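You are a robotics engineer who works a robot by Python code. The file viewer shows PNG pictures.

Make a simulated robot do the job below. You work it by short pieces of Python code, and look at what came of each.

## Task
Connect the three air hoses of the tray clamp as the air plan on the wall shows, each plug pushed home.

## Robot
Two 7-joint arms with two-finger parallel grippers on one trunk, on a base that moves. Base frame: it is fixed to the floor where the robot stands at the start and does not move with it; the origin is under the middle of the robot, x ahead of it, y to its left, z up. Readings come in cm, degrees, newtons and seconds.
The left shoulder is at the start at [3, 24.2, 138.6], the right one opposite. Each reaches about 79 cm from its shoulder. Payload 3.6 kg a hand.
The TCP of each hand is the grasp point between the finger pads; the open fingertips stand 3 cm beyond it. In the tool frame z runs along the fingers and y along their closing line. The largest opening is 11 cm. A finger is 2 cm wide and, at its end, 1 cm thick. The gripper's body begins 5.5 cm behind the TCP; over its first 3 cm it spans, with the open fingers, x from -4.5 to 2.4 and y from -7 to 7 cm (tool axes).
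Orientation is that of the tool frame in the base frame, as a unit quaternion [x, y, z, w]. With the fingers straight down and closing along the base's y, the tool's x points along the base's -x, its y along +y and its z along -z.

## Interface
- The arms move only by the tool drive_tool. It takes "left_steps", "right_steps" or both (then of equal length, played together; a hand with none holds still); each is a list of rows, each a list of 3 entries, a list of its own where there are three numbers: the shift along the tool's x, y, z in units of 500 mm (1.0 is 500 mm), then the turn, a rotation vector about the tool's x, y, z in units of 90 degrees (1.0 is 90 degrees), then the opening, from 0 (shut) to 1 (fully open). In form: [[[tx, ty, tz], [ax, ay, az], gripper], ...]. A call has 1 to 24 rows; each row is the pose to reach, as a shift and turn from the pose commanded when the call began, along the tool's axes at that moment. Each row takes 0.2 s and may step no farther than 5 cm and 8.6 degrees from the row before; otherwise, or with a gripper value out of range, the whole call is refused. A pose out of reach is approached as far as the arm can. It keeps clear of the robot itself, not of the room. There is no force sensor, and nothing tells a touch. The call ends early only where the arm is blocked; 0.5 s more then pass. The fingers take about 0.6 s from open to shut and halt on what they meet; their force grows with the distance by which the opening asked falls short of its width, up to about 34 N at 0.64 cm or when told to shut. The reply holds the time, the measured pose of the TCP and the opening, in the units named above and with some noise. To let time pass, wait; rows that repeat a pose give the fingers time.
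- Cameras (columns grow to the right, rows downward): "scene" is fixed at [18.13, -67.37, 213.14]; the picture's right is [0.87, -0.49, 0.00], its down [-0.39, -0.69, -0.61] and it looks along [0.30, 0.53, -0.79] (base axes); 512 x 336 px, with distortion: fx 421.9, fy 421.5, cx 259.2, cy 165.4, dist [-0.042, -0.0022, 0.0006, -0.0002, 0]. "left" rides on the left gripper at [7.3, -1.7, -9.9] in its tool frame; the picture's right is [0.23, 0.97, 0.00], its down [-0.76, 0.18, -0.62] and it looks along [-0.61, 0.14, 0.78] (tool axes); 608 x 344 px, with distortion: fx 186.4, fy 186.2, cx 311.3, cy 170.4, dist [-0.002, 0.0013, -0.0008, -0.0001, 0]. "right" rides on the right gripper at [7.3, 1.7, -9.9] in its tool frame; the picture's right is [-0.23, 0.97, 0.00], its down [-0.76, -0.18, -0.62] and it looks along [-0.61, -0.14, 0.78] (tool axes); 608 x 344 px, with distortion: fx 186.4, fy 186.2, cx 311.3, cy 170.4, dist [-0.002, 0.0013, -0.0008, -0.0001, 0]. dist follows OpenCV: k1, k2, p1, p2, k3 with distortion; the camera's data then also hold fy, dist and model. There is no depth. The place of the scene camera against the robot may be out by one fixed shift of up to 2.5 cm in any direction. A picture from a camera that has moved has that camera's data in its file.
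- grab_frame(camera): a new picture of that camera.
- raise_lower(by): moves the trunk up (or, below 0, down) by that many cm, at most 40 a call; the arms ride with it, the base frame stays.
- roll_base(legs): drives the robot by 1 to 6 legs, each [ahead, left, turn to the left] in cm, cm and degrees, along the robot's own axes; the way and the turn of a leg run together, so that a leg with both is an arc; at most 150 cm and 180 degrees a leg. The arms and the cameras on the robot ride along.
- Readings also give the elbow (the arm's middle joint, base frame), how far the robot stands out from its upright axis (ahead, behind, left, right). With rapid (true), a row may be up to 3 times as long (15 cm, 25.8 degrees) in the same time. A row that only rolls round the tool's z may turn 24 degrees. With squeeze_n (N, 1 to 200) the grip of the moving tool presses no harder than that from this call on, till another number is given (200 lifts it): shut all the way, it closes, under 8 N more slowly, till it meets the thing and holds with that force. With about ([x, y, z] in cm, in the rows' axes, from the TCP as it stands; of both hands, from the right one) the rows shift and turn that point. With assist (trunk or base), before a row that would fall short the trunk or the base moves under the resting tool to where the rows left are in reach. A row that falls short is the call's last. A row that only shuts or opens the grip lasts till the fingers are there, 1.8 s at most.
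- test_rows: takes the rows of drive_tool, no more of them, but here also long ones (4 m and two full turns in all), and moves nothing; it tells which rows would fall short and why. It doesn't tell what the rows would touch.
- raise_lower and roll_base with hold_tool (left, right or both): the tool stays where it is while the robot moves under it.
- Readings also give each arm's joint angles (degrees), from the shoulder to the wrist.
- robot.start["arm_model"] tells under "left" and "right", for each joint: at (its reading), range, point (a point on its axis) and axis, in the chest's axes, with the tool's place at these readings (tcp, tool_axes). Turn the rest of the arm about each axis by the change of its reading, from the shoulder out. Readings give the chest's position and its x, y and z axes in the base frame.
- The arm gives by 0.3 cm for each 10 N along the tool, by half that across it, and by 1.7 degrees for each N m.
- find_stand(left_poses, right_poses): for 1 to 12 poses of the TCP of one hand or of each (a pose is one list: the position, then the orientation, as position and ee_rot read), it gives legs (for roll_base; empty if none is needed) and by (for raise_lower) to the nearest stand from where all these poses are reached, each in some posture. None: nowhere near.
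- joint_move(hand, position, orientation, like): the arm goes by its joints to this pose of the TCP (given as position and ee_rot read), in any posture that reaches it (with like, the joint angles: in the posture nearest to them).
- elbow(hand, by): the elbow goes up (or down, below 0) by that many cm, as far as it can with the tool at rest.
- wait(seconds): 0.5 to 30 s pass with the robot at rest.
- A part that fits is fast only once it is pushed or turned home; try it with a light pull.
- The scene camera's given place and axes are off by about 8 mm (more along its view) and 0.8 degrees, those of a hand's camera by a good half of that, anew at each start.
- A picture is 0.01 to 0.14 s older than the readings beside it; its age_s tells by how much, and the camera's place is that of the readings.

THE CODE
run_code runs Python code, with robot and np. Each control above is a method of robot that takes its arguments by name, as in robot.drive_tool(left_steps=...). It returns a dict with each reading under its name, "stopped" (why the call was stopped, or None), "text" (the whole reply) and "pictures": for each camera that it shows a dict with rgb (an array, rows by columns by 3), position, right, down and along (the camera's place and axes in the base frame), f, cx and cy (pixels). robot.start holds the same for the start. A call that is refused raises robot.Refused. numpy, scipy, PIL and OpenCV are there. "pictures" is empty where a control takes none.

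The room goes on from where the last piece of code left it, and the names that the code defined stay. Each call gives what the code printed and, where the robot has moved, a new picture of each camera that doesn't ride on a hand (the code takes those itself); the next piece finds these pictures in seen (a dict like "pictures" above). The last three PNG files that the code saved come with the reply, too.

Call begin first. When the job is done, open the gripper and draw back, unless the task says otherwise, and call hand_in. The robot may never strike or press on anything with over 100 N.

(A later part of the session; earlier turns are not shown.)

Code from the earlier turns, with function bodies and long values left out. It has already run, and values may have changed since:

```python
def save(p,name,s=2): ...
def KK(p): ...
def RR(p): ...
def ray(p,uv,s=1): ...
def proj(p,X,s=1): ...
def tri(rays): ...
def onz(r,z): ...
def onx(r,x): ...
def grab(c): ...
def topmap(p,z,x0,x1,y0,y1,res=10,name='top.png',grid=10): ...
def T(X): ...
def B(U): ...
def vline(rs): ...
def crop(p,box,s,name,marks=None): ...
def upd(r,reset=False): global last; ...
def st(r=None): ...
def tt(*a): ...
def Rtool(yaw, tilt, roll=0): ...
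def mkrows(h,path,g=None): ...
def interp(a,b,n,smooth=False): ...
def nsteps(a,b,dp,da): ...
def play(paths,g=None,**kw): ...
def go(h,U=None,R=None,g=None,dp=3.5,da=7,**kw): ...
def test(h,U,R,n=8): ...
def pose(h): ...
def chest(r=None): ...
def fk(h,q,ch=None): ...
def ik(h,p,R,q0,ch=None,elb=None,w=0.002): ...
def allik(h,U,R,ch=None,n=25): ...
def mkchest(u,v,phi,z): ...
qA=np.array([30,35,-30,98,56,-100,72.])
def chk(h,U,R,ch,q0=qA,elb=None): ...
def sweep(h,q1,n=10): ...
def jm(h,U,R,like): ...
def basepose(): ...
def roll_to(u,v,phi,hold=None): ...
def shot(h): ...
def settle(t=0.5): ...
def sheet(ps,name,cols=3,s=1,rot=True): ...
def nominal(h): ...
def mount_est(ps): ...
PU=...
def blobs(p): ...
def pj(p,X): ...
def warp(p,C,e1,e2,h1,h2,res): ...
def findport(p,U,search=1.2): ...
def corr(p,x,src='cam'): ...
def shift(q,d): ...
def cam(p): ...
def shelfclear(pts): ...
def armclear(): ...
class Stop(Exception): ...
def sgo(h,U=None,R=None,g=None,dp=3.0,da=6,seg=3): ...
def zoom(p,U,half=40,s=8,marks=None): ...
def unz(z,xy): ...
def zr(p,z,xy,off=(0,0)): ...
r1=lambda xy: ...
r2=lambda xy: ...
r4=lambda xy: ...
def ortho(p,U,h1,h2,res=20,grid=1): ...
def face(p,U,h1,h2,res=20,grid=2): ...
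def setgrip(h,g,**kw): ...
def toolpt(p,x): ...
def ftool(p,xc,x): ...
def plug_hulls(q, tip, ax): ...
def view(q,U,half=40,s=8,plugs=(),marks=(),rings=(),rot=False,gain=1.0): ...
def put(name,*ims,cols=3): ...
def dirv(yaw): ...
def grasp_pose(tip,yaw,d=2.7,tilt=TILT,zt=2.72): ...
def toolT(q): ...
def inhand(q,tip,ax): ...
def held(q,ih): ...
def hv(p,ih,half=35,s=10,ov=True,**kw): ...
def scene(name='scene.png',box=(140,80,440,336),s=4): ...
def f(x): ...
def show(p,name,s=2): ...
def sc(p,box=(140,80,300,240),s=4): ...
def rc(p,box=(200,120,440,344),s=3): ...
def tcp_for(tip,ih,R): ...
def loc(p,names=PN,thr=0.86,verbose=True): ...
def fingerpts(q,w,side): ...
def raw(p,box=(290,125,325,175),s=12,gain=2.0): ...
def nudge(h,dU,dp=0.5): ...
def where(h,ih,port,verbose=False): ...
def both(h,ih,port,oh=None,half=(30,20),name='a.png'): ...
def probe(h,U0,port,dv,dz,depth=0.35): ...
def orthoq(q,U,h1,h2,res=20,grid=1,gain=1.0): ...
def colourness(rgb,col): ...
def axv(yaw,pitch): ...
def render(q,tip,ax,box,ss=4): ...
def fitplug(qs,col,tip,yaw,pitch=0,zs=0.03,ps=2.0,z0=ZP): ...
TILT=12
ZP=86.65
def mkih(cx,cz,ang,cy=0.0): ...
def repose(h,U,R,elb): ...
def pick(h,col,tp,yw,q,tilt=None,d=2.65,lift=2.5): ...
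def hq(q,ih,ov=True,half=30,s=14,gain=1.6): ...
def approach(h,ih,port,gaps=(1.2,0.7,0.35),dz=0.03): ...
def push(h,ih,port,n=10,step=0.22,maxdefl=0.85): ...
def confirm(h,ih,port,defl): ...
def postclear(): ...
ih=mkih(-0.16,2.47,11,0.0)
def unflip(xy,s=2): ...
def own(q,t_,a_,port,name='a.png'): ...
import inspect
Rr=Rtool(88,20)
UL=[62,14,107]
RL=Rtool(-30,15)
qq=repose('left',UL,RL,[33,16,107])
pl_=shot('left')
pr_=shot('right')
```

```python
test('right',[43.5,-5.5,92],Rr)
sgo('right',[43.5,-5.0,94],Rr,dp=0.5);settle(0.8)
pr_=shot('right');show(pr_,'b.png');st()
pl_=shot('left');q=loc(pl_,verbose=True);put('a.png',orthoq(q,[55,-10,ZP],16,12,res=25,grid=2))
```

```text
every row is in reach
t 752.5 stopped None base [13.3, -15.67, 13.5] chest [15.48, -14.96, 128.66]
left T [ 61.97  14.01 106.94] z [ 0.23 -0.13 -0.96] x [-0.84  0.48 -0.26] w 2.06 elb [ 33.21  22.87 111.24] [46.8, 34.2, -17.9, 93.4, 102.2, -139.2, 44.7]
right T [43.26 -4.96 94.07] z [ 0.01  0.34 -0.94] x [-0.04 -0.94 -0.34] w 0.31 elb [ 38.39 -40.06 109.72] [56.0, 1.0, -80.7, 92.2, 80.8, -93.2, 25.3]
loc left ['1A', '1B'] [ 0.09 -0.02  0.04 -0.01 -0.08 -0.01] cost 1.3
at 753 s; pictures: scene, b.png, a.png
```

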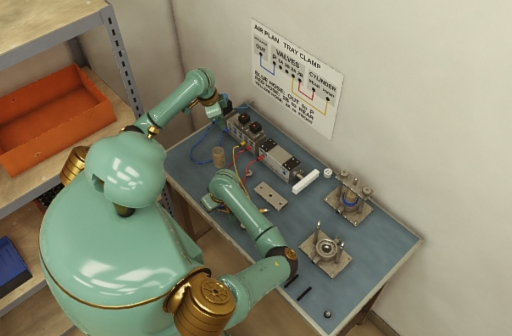

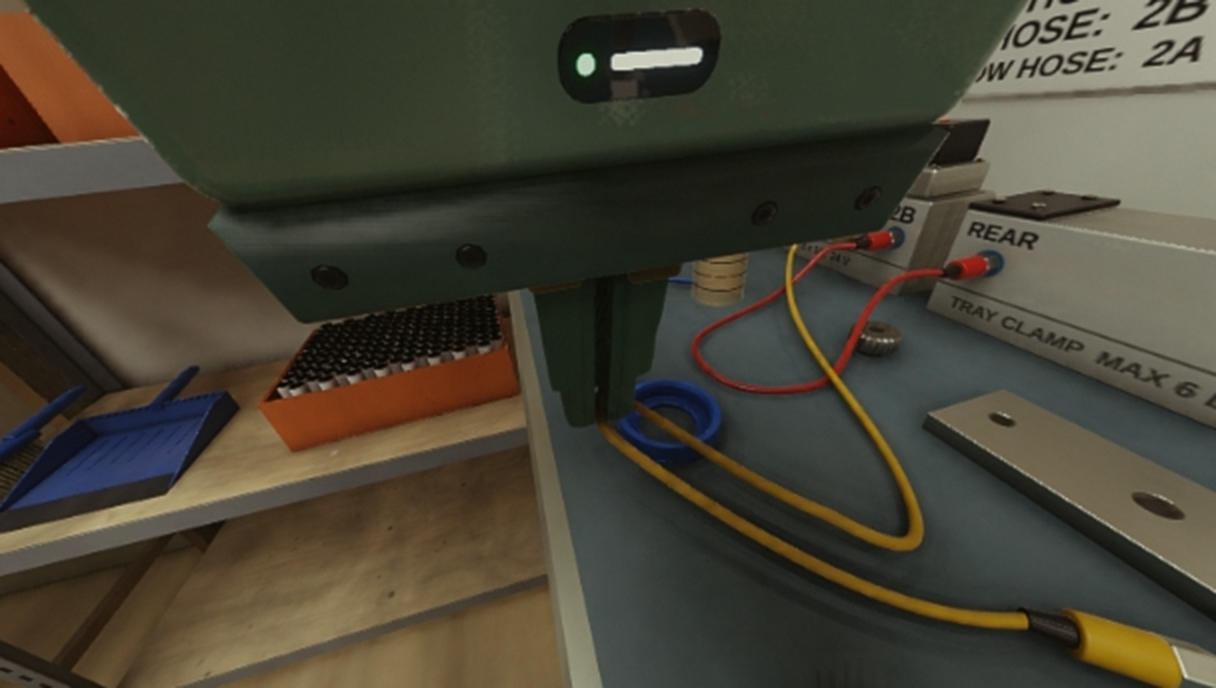

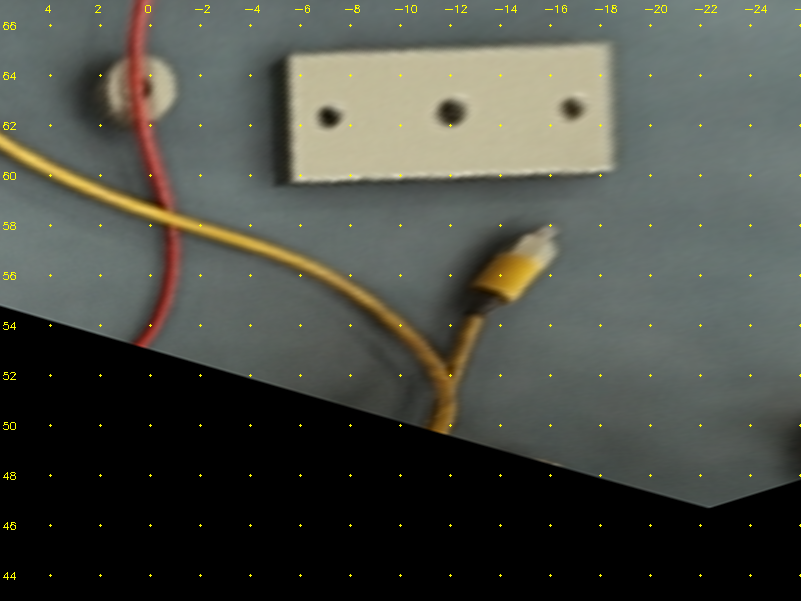

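```python
sgo('right',[43.2,-6.0,90.5],Rr,dp=0.5);settle(0.5)
setgrip('right',0.18,squeeze_n=200);settle(1.5)
pr_=shot('right');show(pr_,'b.png');st()
pl_=shot('left');q=loc(pl_,verbose=True);put('a.png',orthoq(q,[55,-10,ZP],16,12,res=25,grid=2))
```

```text
t 757.0 stopped None base [13.3, -15.67, 13.5] chest [15.48, -14.96, 128.66]
left T [ 61.96  14.01 106.94] z [ 0.23 -0.13 -0.96] x [-0.84  0.48 -0.26] w 2.06 elb [ 33.21  22.87 111.24] [46.8, 34.2, -17.9, 93.4, 102.2, -139.2, 44.7]
right T [43.12 -5.83 90.53] z [ 0.01  0.34 -0.94] x [-0.04 -0.94 -0.34] w 2.01 elb [ 37.17 -40.85 108.07] [52.4, 2.8, -82.0, 90.5, 76.1, -88.6, 21.1]
loc left ['1A', '1B'] [ 0.1  -0.02  0.03 -0.01 -0.08 -0.01] cost 1.8
at 757 s; pictures: scene, b.png, a.png
```

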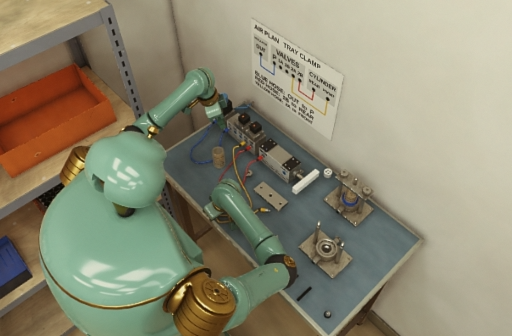

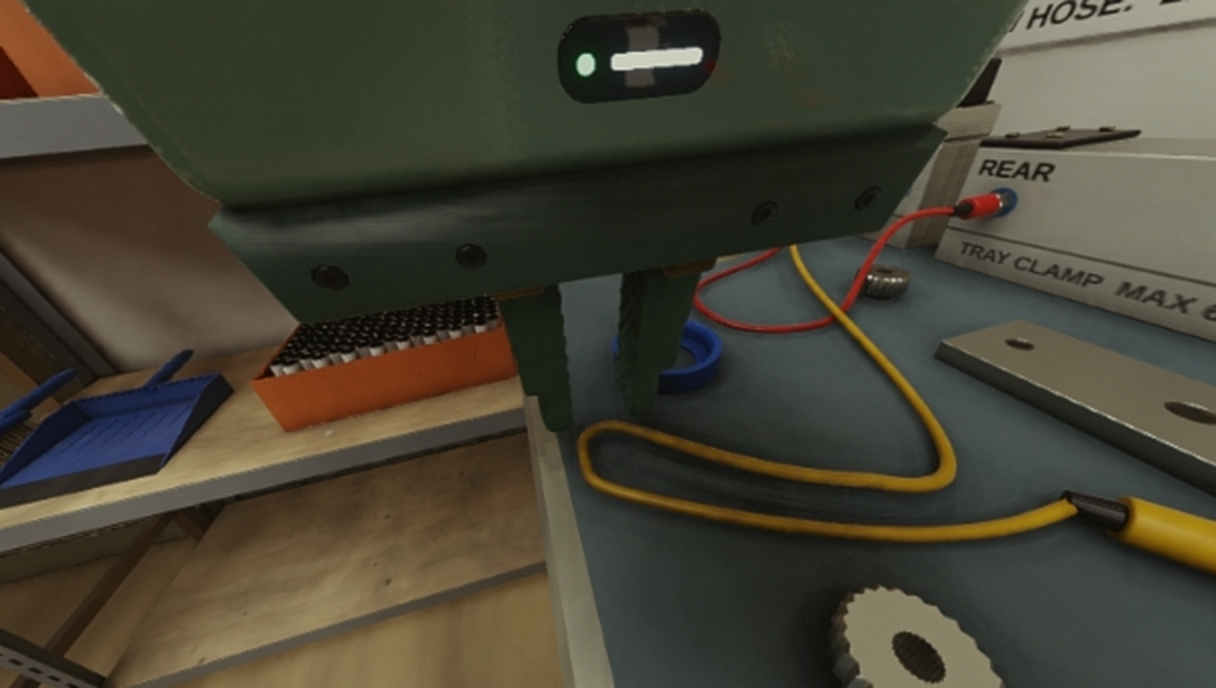

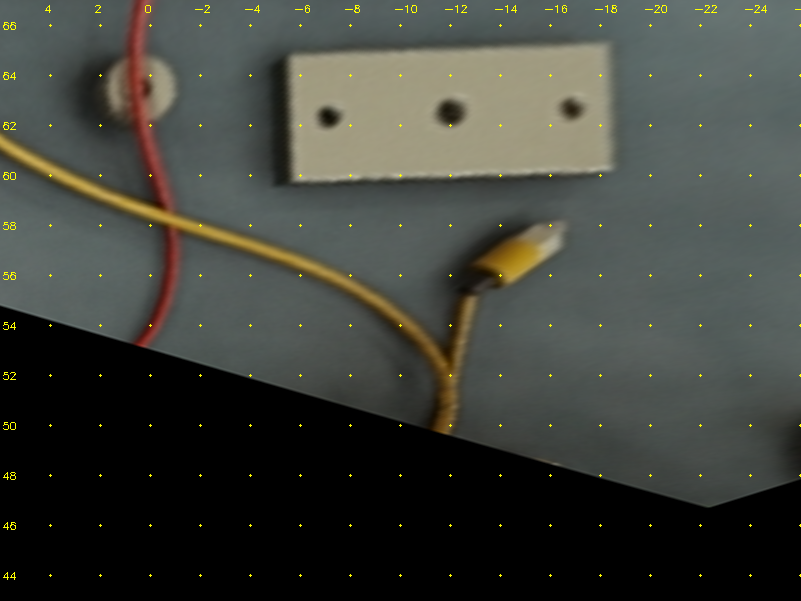

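```python
sgo('right',[44.5,-6.5,100],Rr,dp=1.5)
sgo('right',[54,-14,114],Rtool(75,20),dp=2.5)
sgo('right',[57,-44,116],Rtool(55,20),dp=3);st()
tp=np.array([58,-16.5,ZP]);yw=-55
U,R=grasp_pose(tp,yw,2.65,TILT,2.5);print(U)
test('left',U+[0,0,10],R);test('left',U,R)
test('left',tcp_for(PU['FRONT'],ih,Rtool(0.6,12)),Rtool(0.6,12))
```

```text
t 763.7 stopped None base [13.3, -15.67, 13.5] chest [15.41, -14.97, 128.9]
left T [ 61.96  13.99 106.95] z [ 0.23 -0.13 -0.96] x [-0.84  0.48 -0.26] w 2.06 elb [ 33.32  22.87 111.26] [46.5, 34.1, -17.7, 93.3, 101.8, -139.1, 44.3]
right T [ 57.02 -43.92 115.98] z [ 0.19  0.28 -0.94] x [-0.54 -0.77 -0.34] w 2.01 elb [ 32.21 -66.94 124.05] [75.7, 56.7, -56.4, 106.5, 123.8, -109.9, 27.1]
[ 56.18 -13.9   89.1 ]
every row is in reach
every row is in reach
every row is in reach
at 764 s; pictures: scene
```

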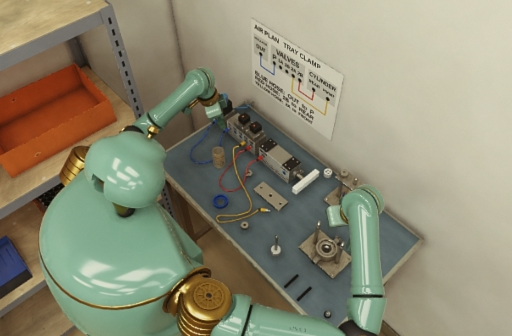

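```python
sgo('left',U+[0,0,13],R,g=0.23,dp=3);
sgo('left',U+[0,0,6],R,dp=2);settle();st()
p=shot('left');q=cam(p)
tp,yw,pt=fitplug([q],'yellow',tp,yw,ps=0.1,z0=ZP)
show(p,'b.png')
put('a.png',view(q,tp-2.5*dirv(yw),30,13,[(tp,dirv(yw))],gain=1.6),orthoq(q,[56,-14,ZP],8,8,res=45,grid=1))
```

```text
t 770.0 stopped None base [13.3, -15.67, 13.5] chest [15.46, -14.93, 128.73]
left T [ 56.13 -14.02  95.13] z [ 0.11 -0.17 -0.98] x [-0.56  0.8  -0.2 ] w 2.56 elb [ 33.75   7.94 105.02] [40.6, 7.0, -42.0, 91.1, 77.4, -126.5, 36.4]
right T [ 57.02 -44.08 115.97] z [ 0.19  0.28 -0.94] x [-0.54 -0.77 -0.34] w 2.01 elb [ 32.52 -66.89 124.54] [76.1, 56.6, -56.5, 106.6, 124.0, -110.1, 27.4]
fit tip [ 57.87 -16.05  86.67] centre [ 56.27 -13.93  86.66] yaw -53.1 pitch 0.0
at 770 s; pictures: scene, b.png, a.png
```

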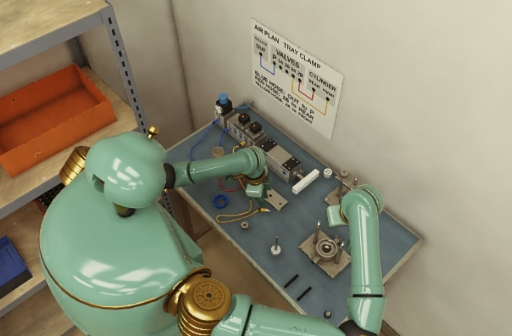

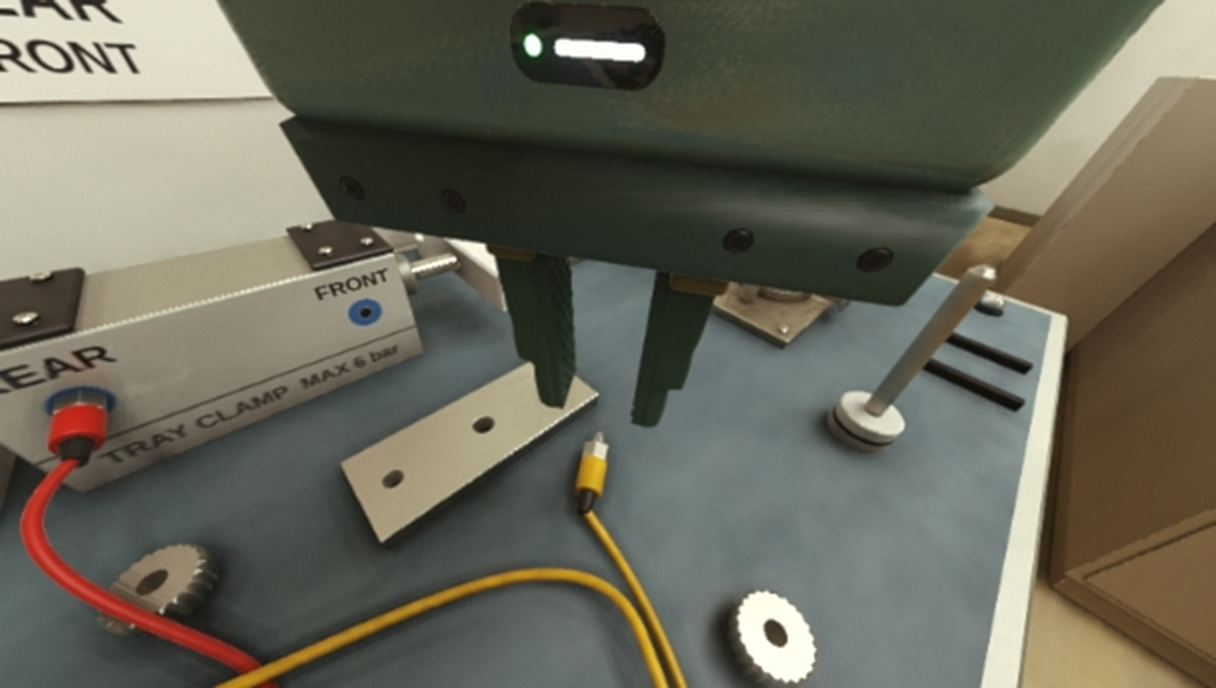

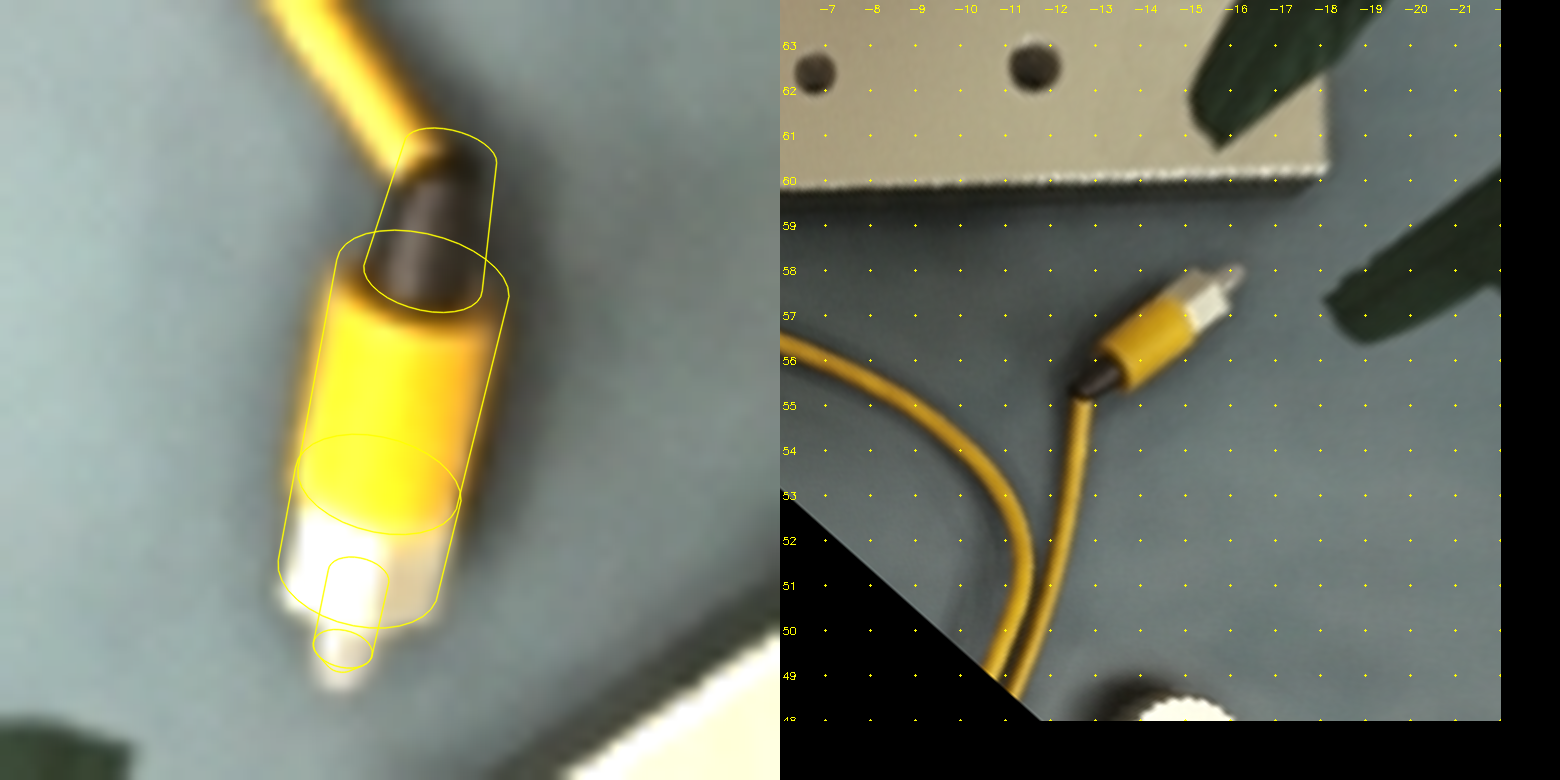

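```python
U,R=grasp_pose([tp[0],tp[1],ZP],yw,2.65,TILT,2.5)
sgo('left',U+[0,0,3],R,g=0.21,dp=1.5);settle()
g0,g1,g2,cc=pick('left','yellow',tp,yw,cam(shot('left')))
ih=mkih(cc[0],2.52,12,0);print(cc)
put('a.png',hq(g0,ih),hq(g1,ih),hq(g2,ih),hq(g2,ih,False),cols=2);st()
```

```text
fit tip [ 57.8  -16.09  86.65] centre [ 56.2  -13.98  86.65] yaw -52.8 pitch 0.0
cmd z 89.00972592715145 cam z 89.11368499493577 meas 89.15
fit tip [ 57.79 -16.2   86.65] centre [ 56.19 -14.09  86.65] yaw -52.9 pitch 0.0
centre in tool [-0.05  0.01  2.53] [-0.98  0.    0.2 ]
width 1.14 1.14
[-0.05  0.01  2.53]
t 776.8 stopped None base [13.3, -15.67, 13.5] chest [15.44, -15.03, 128.83]
left T [ 55.97 -13.5   91.64] z [ 0.12 -0.17 -0.98] x [-0.59  0.78 -0.21] w 1.14 elb [ 32.55   8.66 103.78] [37.8, 7.7, -43.0, 88.3, 70.5, -118.2, 32.0]
right T [ 57.02 -44.07 115.97] z [ 0.19  0.28 -0.94] x [-0.54 -0.77 -0.34] w 2.01 elb [ 32.52 -66.89 124.54] [76.1, 56.6, -56.5, 106.6, 124.0, -110.1, 27.4]
at 777 s; pictures: scene, a.png
```

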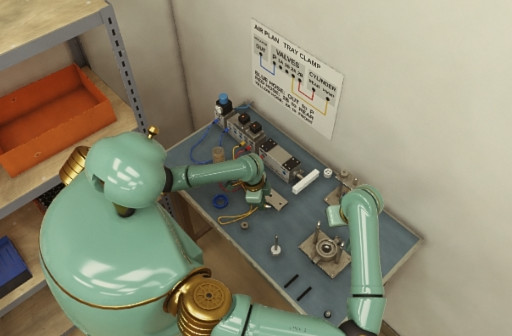

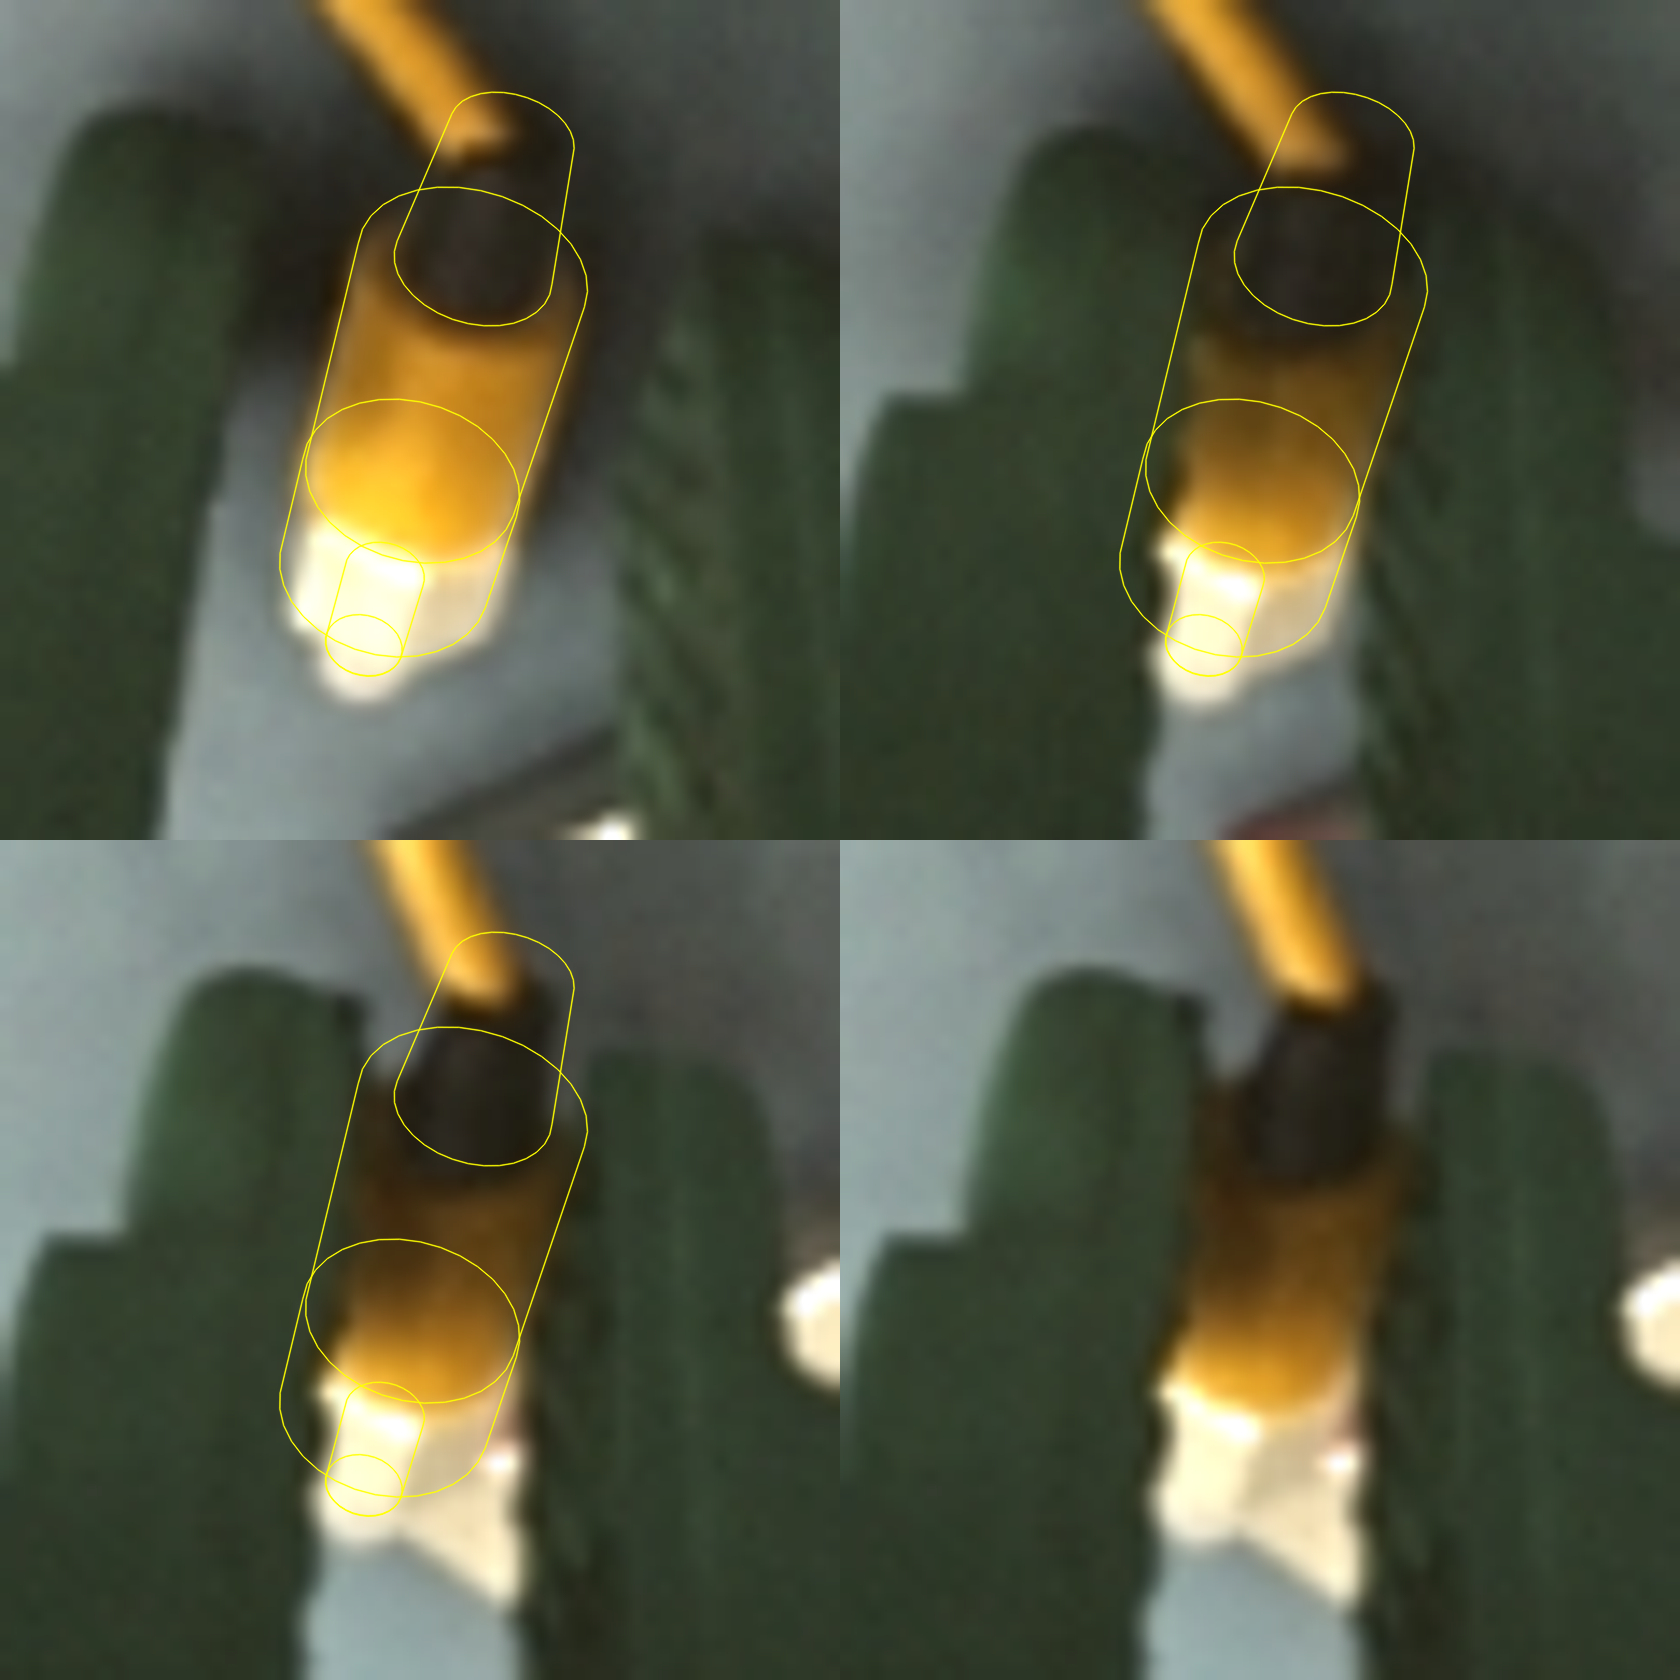

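```python
ih=mkih(-0.17,2.49,11.5,0);RI=Rtool(0.6,11.6)
sgo('left',[57,-12,94],Rtool(-25,12),dp=1.0,da=4)
sgo('left',tcp_for(PU['FRONT']-[2.5,0,0],ih,RI),RI,dp=1.2,da=4);settle()
q,t_,a_=where('left',ih,'FRONT',verbose=True);st()
put('a.png',view(q,t_-1.0*a_,36,11,[(t_,a_)],rings=[PU['FRONT']],gain=1.6),view(q,t_-1.0*a_,36,11,gain=1.6));show(q,'b.png')
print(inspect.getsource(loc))
```

```text
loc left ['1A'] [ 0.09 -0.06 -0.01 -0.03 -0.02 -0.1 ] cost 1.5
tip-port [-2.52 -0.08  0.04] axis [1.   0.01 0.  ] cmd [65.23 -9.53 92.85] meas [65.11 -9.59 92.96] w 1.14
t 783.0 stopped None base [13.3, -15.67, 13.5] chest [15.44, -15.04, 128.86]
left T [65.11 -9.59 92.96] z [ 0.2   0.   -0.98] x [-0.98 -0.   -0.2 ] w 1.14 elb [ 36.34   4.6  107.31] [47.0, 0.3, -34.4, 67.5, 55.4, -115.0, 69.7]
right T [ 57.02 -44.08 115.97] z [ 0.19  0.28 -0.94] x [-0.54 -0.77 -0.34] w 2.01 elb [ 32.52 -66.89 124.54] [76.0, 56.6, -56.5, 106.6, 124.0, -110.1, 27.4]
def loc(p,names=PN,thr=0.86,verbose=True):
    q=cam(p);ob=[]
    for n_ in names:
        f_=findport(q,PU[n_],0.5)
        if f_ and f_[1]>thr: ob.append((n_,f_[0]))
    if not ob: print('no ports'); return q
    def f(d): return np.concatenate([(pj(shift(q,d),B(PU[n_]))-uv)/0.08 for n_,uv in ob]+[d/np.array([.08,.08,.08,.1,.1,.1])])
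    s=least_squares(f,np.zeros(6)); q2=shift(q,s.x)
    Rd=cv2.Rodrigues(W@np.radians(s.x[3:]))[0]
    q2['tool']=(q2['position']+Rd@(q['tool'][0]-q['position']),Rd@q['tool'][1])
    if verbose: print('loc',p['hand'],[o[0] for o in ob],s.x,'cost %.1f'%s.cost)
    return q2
at 783 s; pictures: scene, a.png, b.png
```

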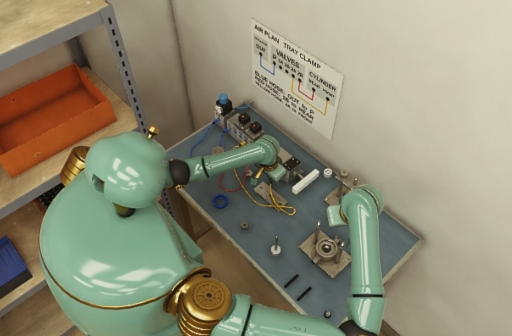

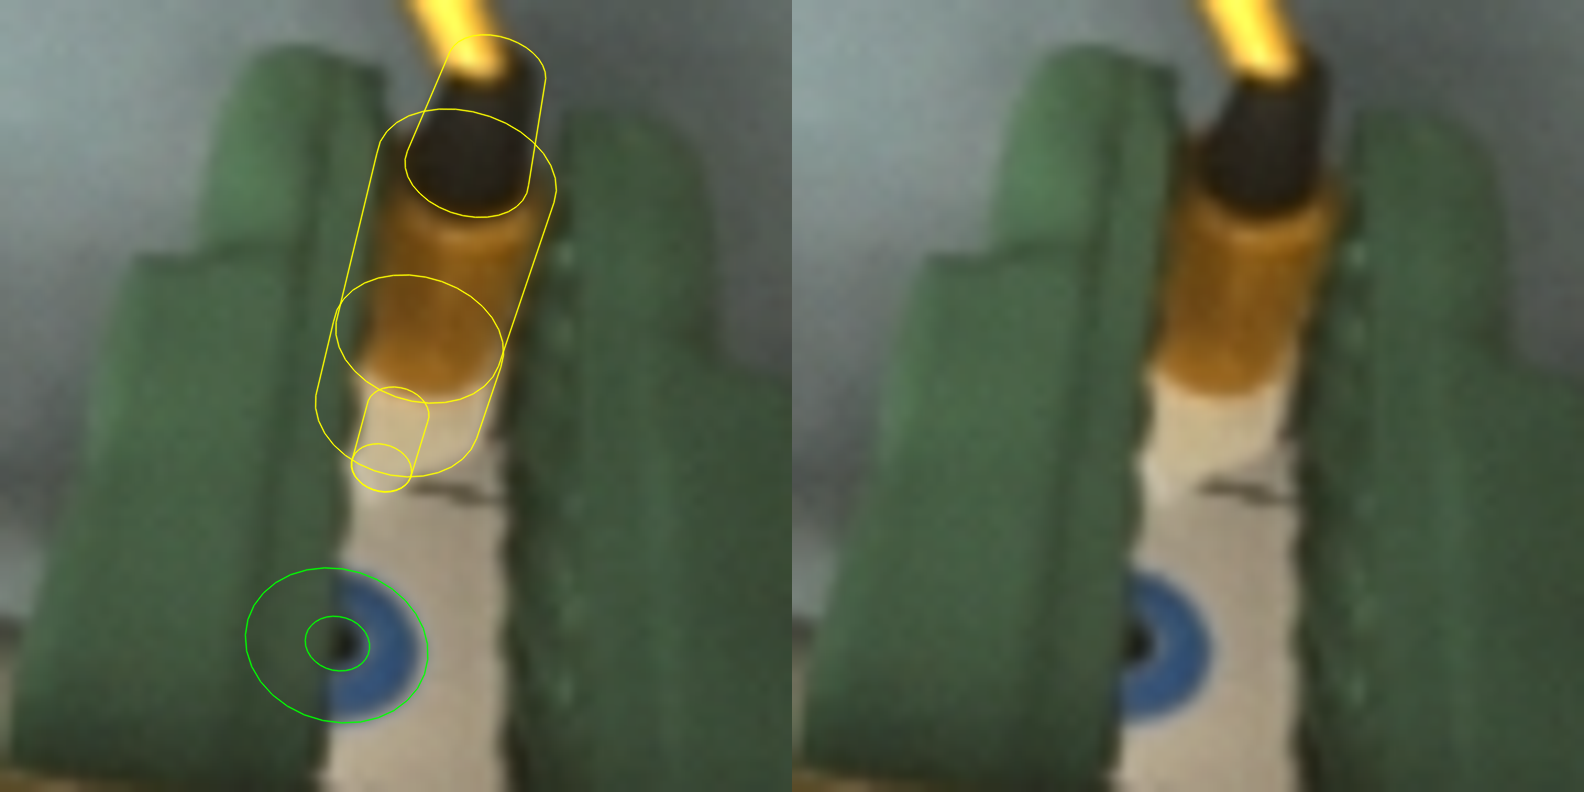

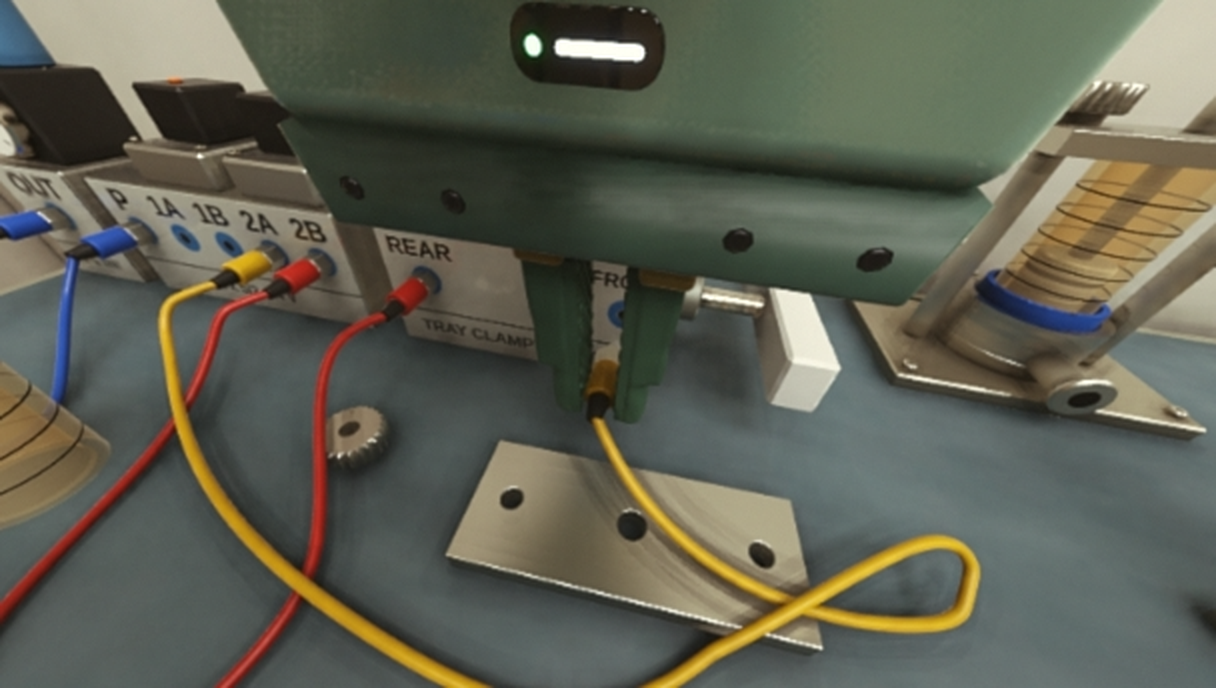

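```python
ims=[]
for g_ in (1.3,0.7,0.35):
    nudge('left',PU['FRONT']+[0,-0.02,-0.02]-[g_,0,0]-t_);settle();q,t_,a_=where('left',ih,'FRONT',verbose=True)
    ims.append((view(q,t_-0.3*a_,20,14,[(t_,a_)],rings=[PU['FRONT']],gain=1.6),view(q,t_-0.3*a_,20,14,gain=1.6)))
put('a.png',*[i[0] for i in ims],*[i[1] for i in ims])
```

```text
loc left ['1A'] [ 0.08 -0.06 -0.05 -0.05 -0.01 -0.08] cost 1.4
tip-port [-1.23  0.04 -0.01] axis [1.   0.01 0.  ] cmd [66.45 -9.47 92.78] meas [66.47 -9.5  92.95] w 1.14
loc left ['1A'] [ 0.09 -0.06 -0.05 -0.06 -0.   -0.09] cost 1.7
tip-port [-0.73 -0.06 -0.08] axis [ 1.    0.01 -0.  ] cmd [66.98 -9.54 92.78] meas [66.88 -9.52 92.68] w 1.14
loc left ['1A'] [ 0.05 -0.03 -0.01 -0.01 -0.01 -0.05] cost 0.4
tip-port [-0.32  0.01 -0.05] axis [ 1.  0. -0.] cmd [67.36 -9.5  92.84] meas [67.41 -9.52 92.92] w 1.14
at 787 s; pictures: scene, a.png
```

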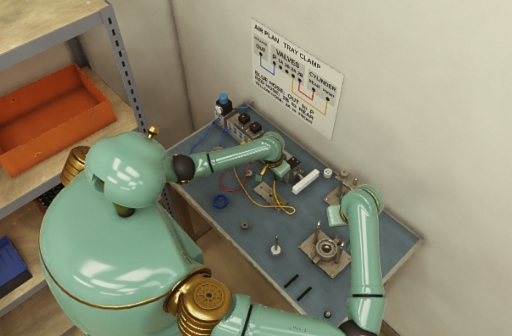

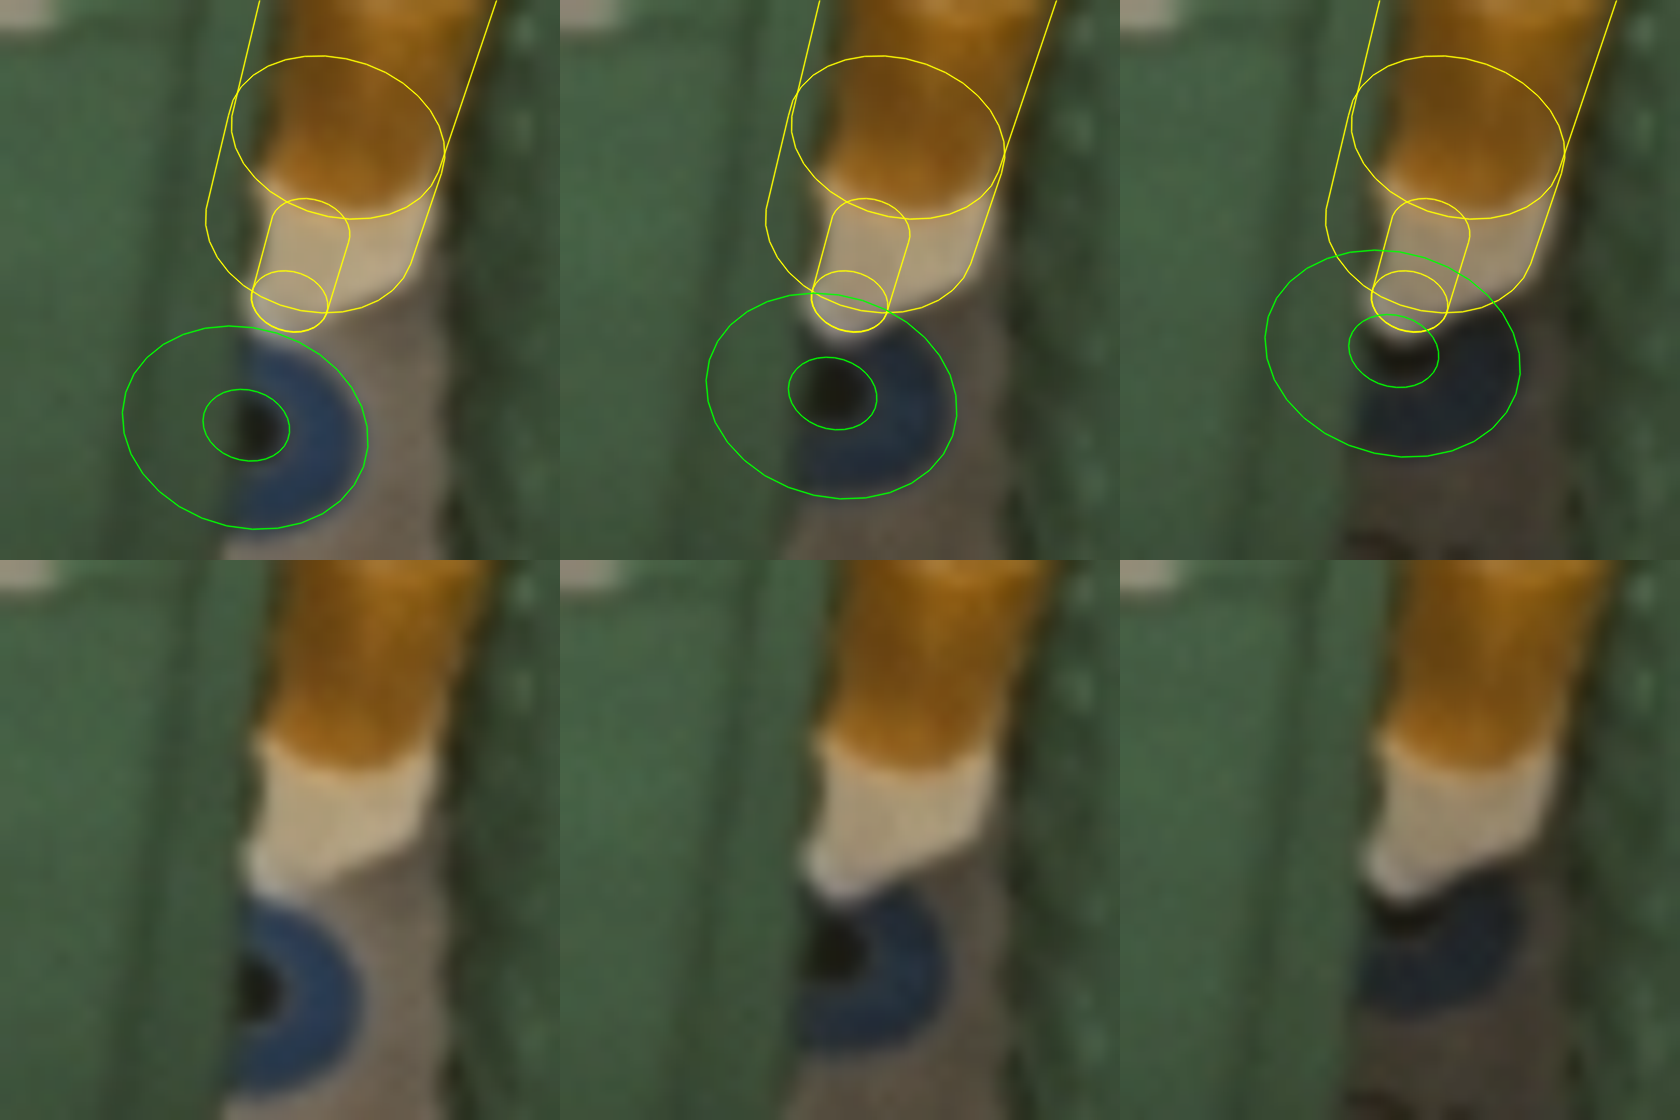

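```python
nudge('left',[0,0.02,0.0],dp=0.12);settle()
qs,defl=push('left',ih,'FRONT')
q=qs[-1];t_,a_=held(q,ih);own(q,t_,a_,'FRONT')
```

```text
tip-port [-0.33  0.03 -0.05] axis [ 1.  0. -0.] cmd [67.36 -9.48 92.84] meas [67.42 -9.51 92.92] w 1.14
tip-port [-0.19 -0.06  0.02] axis [ 1.  0. -0.] cmd [67.58 -9.48 92.84] meas [67.45 -9.39 92.96] w 1.14
   depth -0.19 defl 0.08
tip-port [ 0.04 -0.11  0.  ] axis [ 1.  0. -0.] cmd [67.8  -9.48 92.84] meas [67.8  -9.58 92.88] w 1.14
   depth 0.04 defl 0.07
tip-port [ 0.09 -0.22  0.11] axis [ 1.  0. -0.] cmd [68.02 -9.48 92.84] meas [67.84 -9.62 92.92] w 1.14
   depth 0.09 defl 0.25
tip-port [ 0.27 -0.04 -0.01] axis [ 1.  0. -0.] cmd [68.24 -9.48 92.84] meas [67.89 -9.51 92.86] w 1.14
   depth 0.27 defl 0.28
tip-port [ 0.24 -0.22  0.1 ] axis [ 1.    0.   -0.01] cmd [68.46 -9.48 92.84] meas [68.08 -9.47 92.9 ] w 1.14
   depth 0.24 defl 0.54
tip-port [ 0.66 -0.06  0.02] axis [ 1.    0.   -0.01] cmd [68.68 -9.48 92.84] meas [68.44 -9.51 93.01] w 1.14
   depth 0.66 defl 0.33
tip-port [ 0.83 -0.1   0.03] axis [ 1.    0.   -0.01] cmd [68.9  -9.48 92.84] meas [68.56 -9.48 93.02] w 1.14
   depth 0.83 defl 0.38
SEATED?
at 796 s; pictures: scene, a.png
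```

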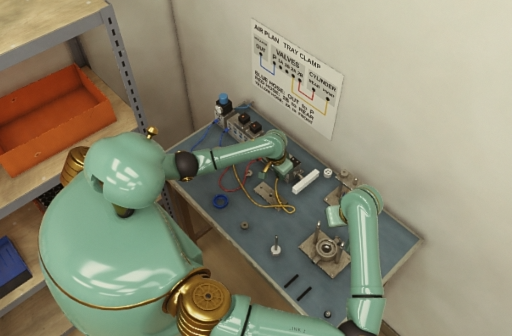

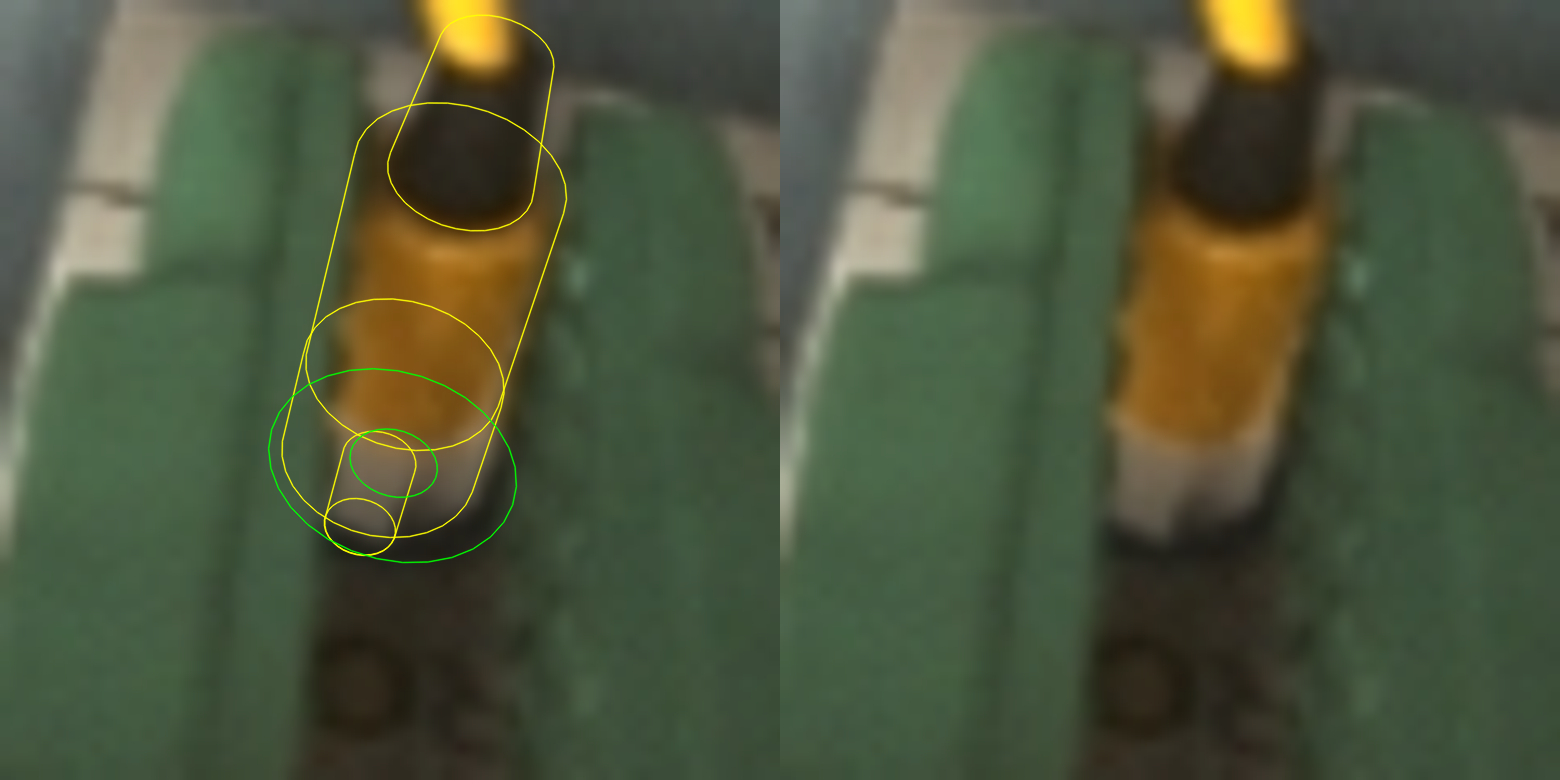

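```python
ok=confirm('left',ih,'FRONT',defl);print(ok)
q,t_,a_=where('left',ih,'FRONT');own(q,t_,a_,'FRONT')
```

```text
tip-port [ 0.87 -0.06  0.01] axis [ 1.    0.   -0.01] cmd [69.15 -9.48 92.84] meas [68.56 -9.48 93.03] w 1.14
tip-port [ 0.78 -0.14  0.  ] axis [1.   0.   0.01] cmd [68.3  -9.48 92.84] meas [68.52 -9.48 92.98] w 1.14
pushed 0.87 pulled 0.78
True
tip-port [ 0.84 -0.08  0.01] axis [1. 0. 0.] cmd [68.55 -9.48 92.84] meas [68.54 -9.47 93.  ] w 1.14
at 801 s; pictures: scene, a.png
```

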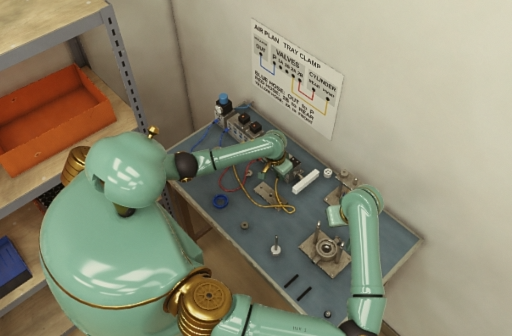

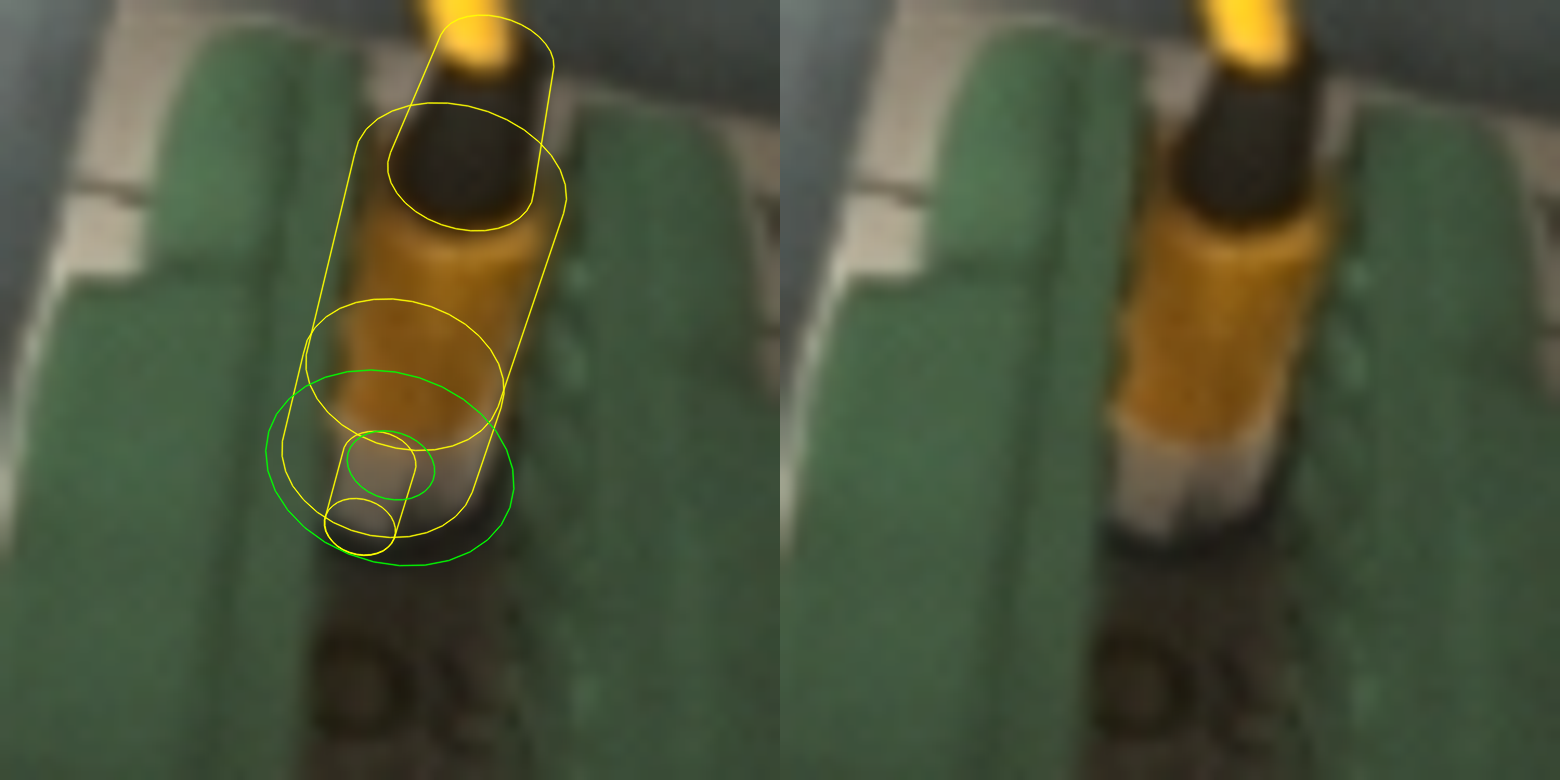

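```python
setgrip('left',0.22);settle()
nudge('left',[-1.2,0,4],dp=1.0);settle()
sgo('left',[67,-4,101],Rtool(0,0),dp=1.5);settle()
p=shot('left');q=loc(p,verbose=True)
ax=np.array([1.,0,0])
ims=[view(q,PU[k]-[1.2,0,0],24,11,[(PU[k]+[0.9,0,0],ax)],gain=1.4) for k in ('FRONT','REAR','2A')]+[view(q,PU[k]-[1.2,0,0],24,11,gain=1.4) for k in ('FRONT','REAR','2A')]
put('a.png',*ims);show(p,'b.png');st()
```

```text
no ports
t 806.7 stopped None base [13.3, -15.67, 13.5] chest [15.53, -14.88, 128.66]
left T [ 67.15  -4.01 101.03] z [ 0.  0. -1.] x [-1.  0. -0.] w 2.47 elb [ 40.04   4.17 112.81] [58.3, -1.5, -20.2, 58.9, 72.7, -143.2, 75.2]
right T [ 56.91 -43.93 115.92] z [ 0.19  0.28 -0.94] x [-0.54 -0.77 -0.34] w 2.01 elb [ 32.52 -66.89 124.54] [76.0, 56.6, -56.5, 106.6, 124.0, -110.1, 27.4]
at 807 s; pictures: scene, a.png, b.png
```

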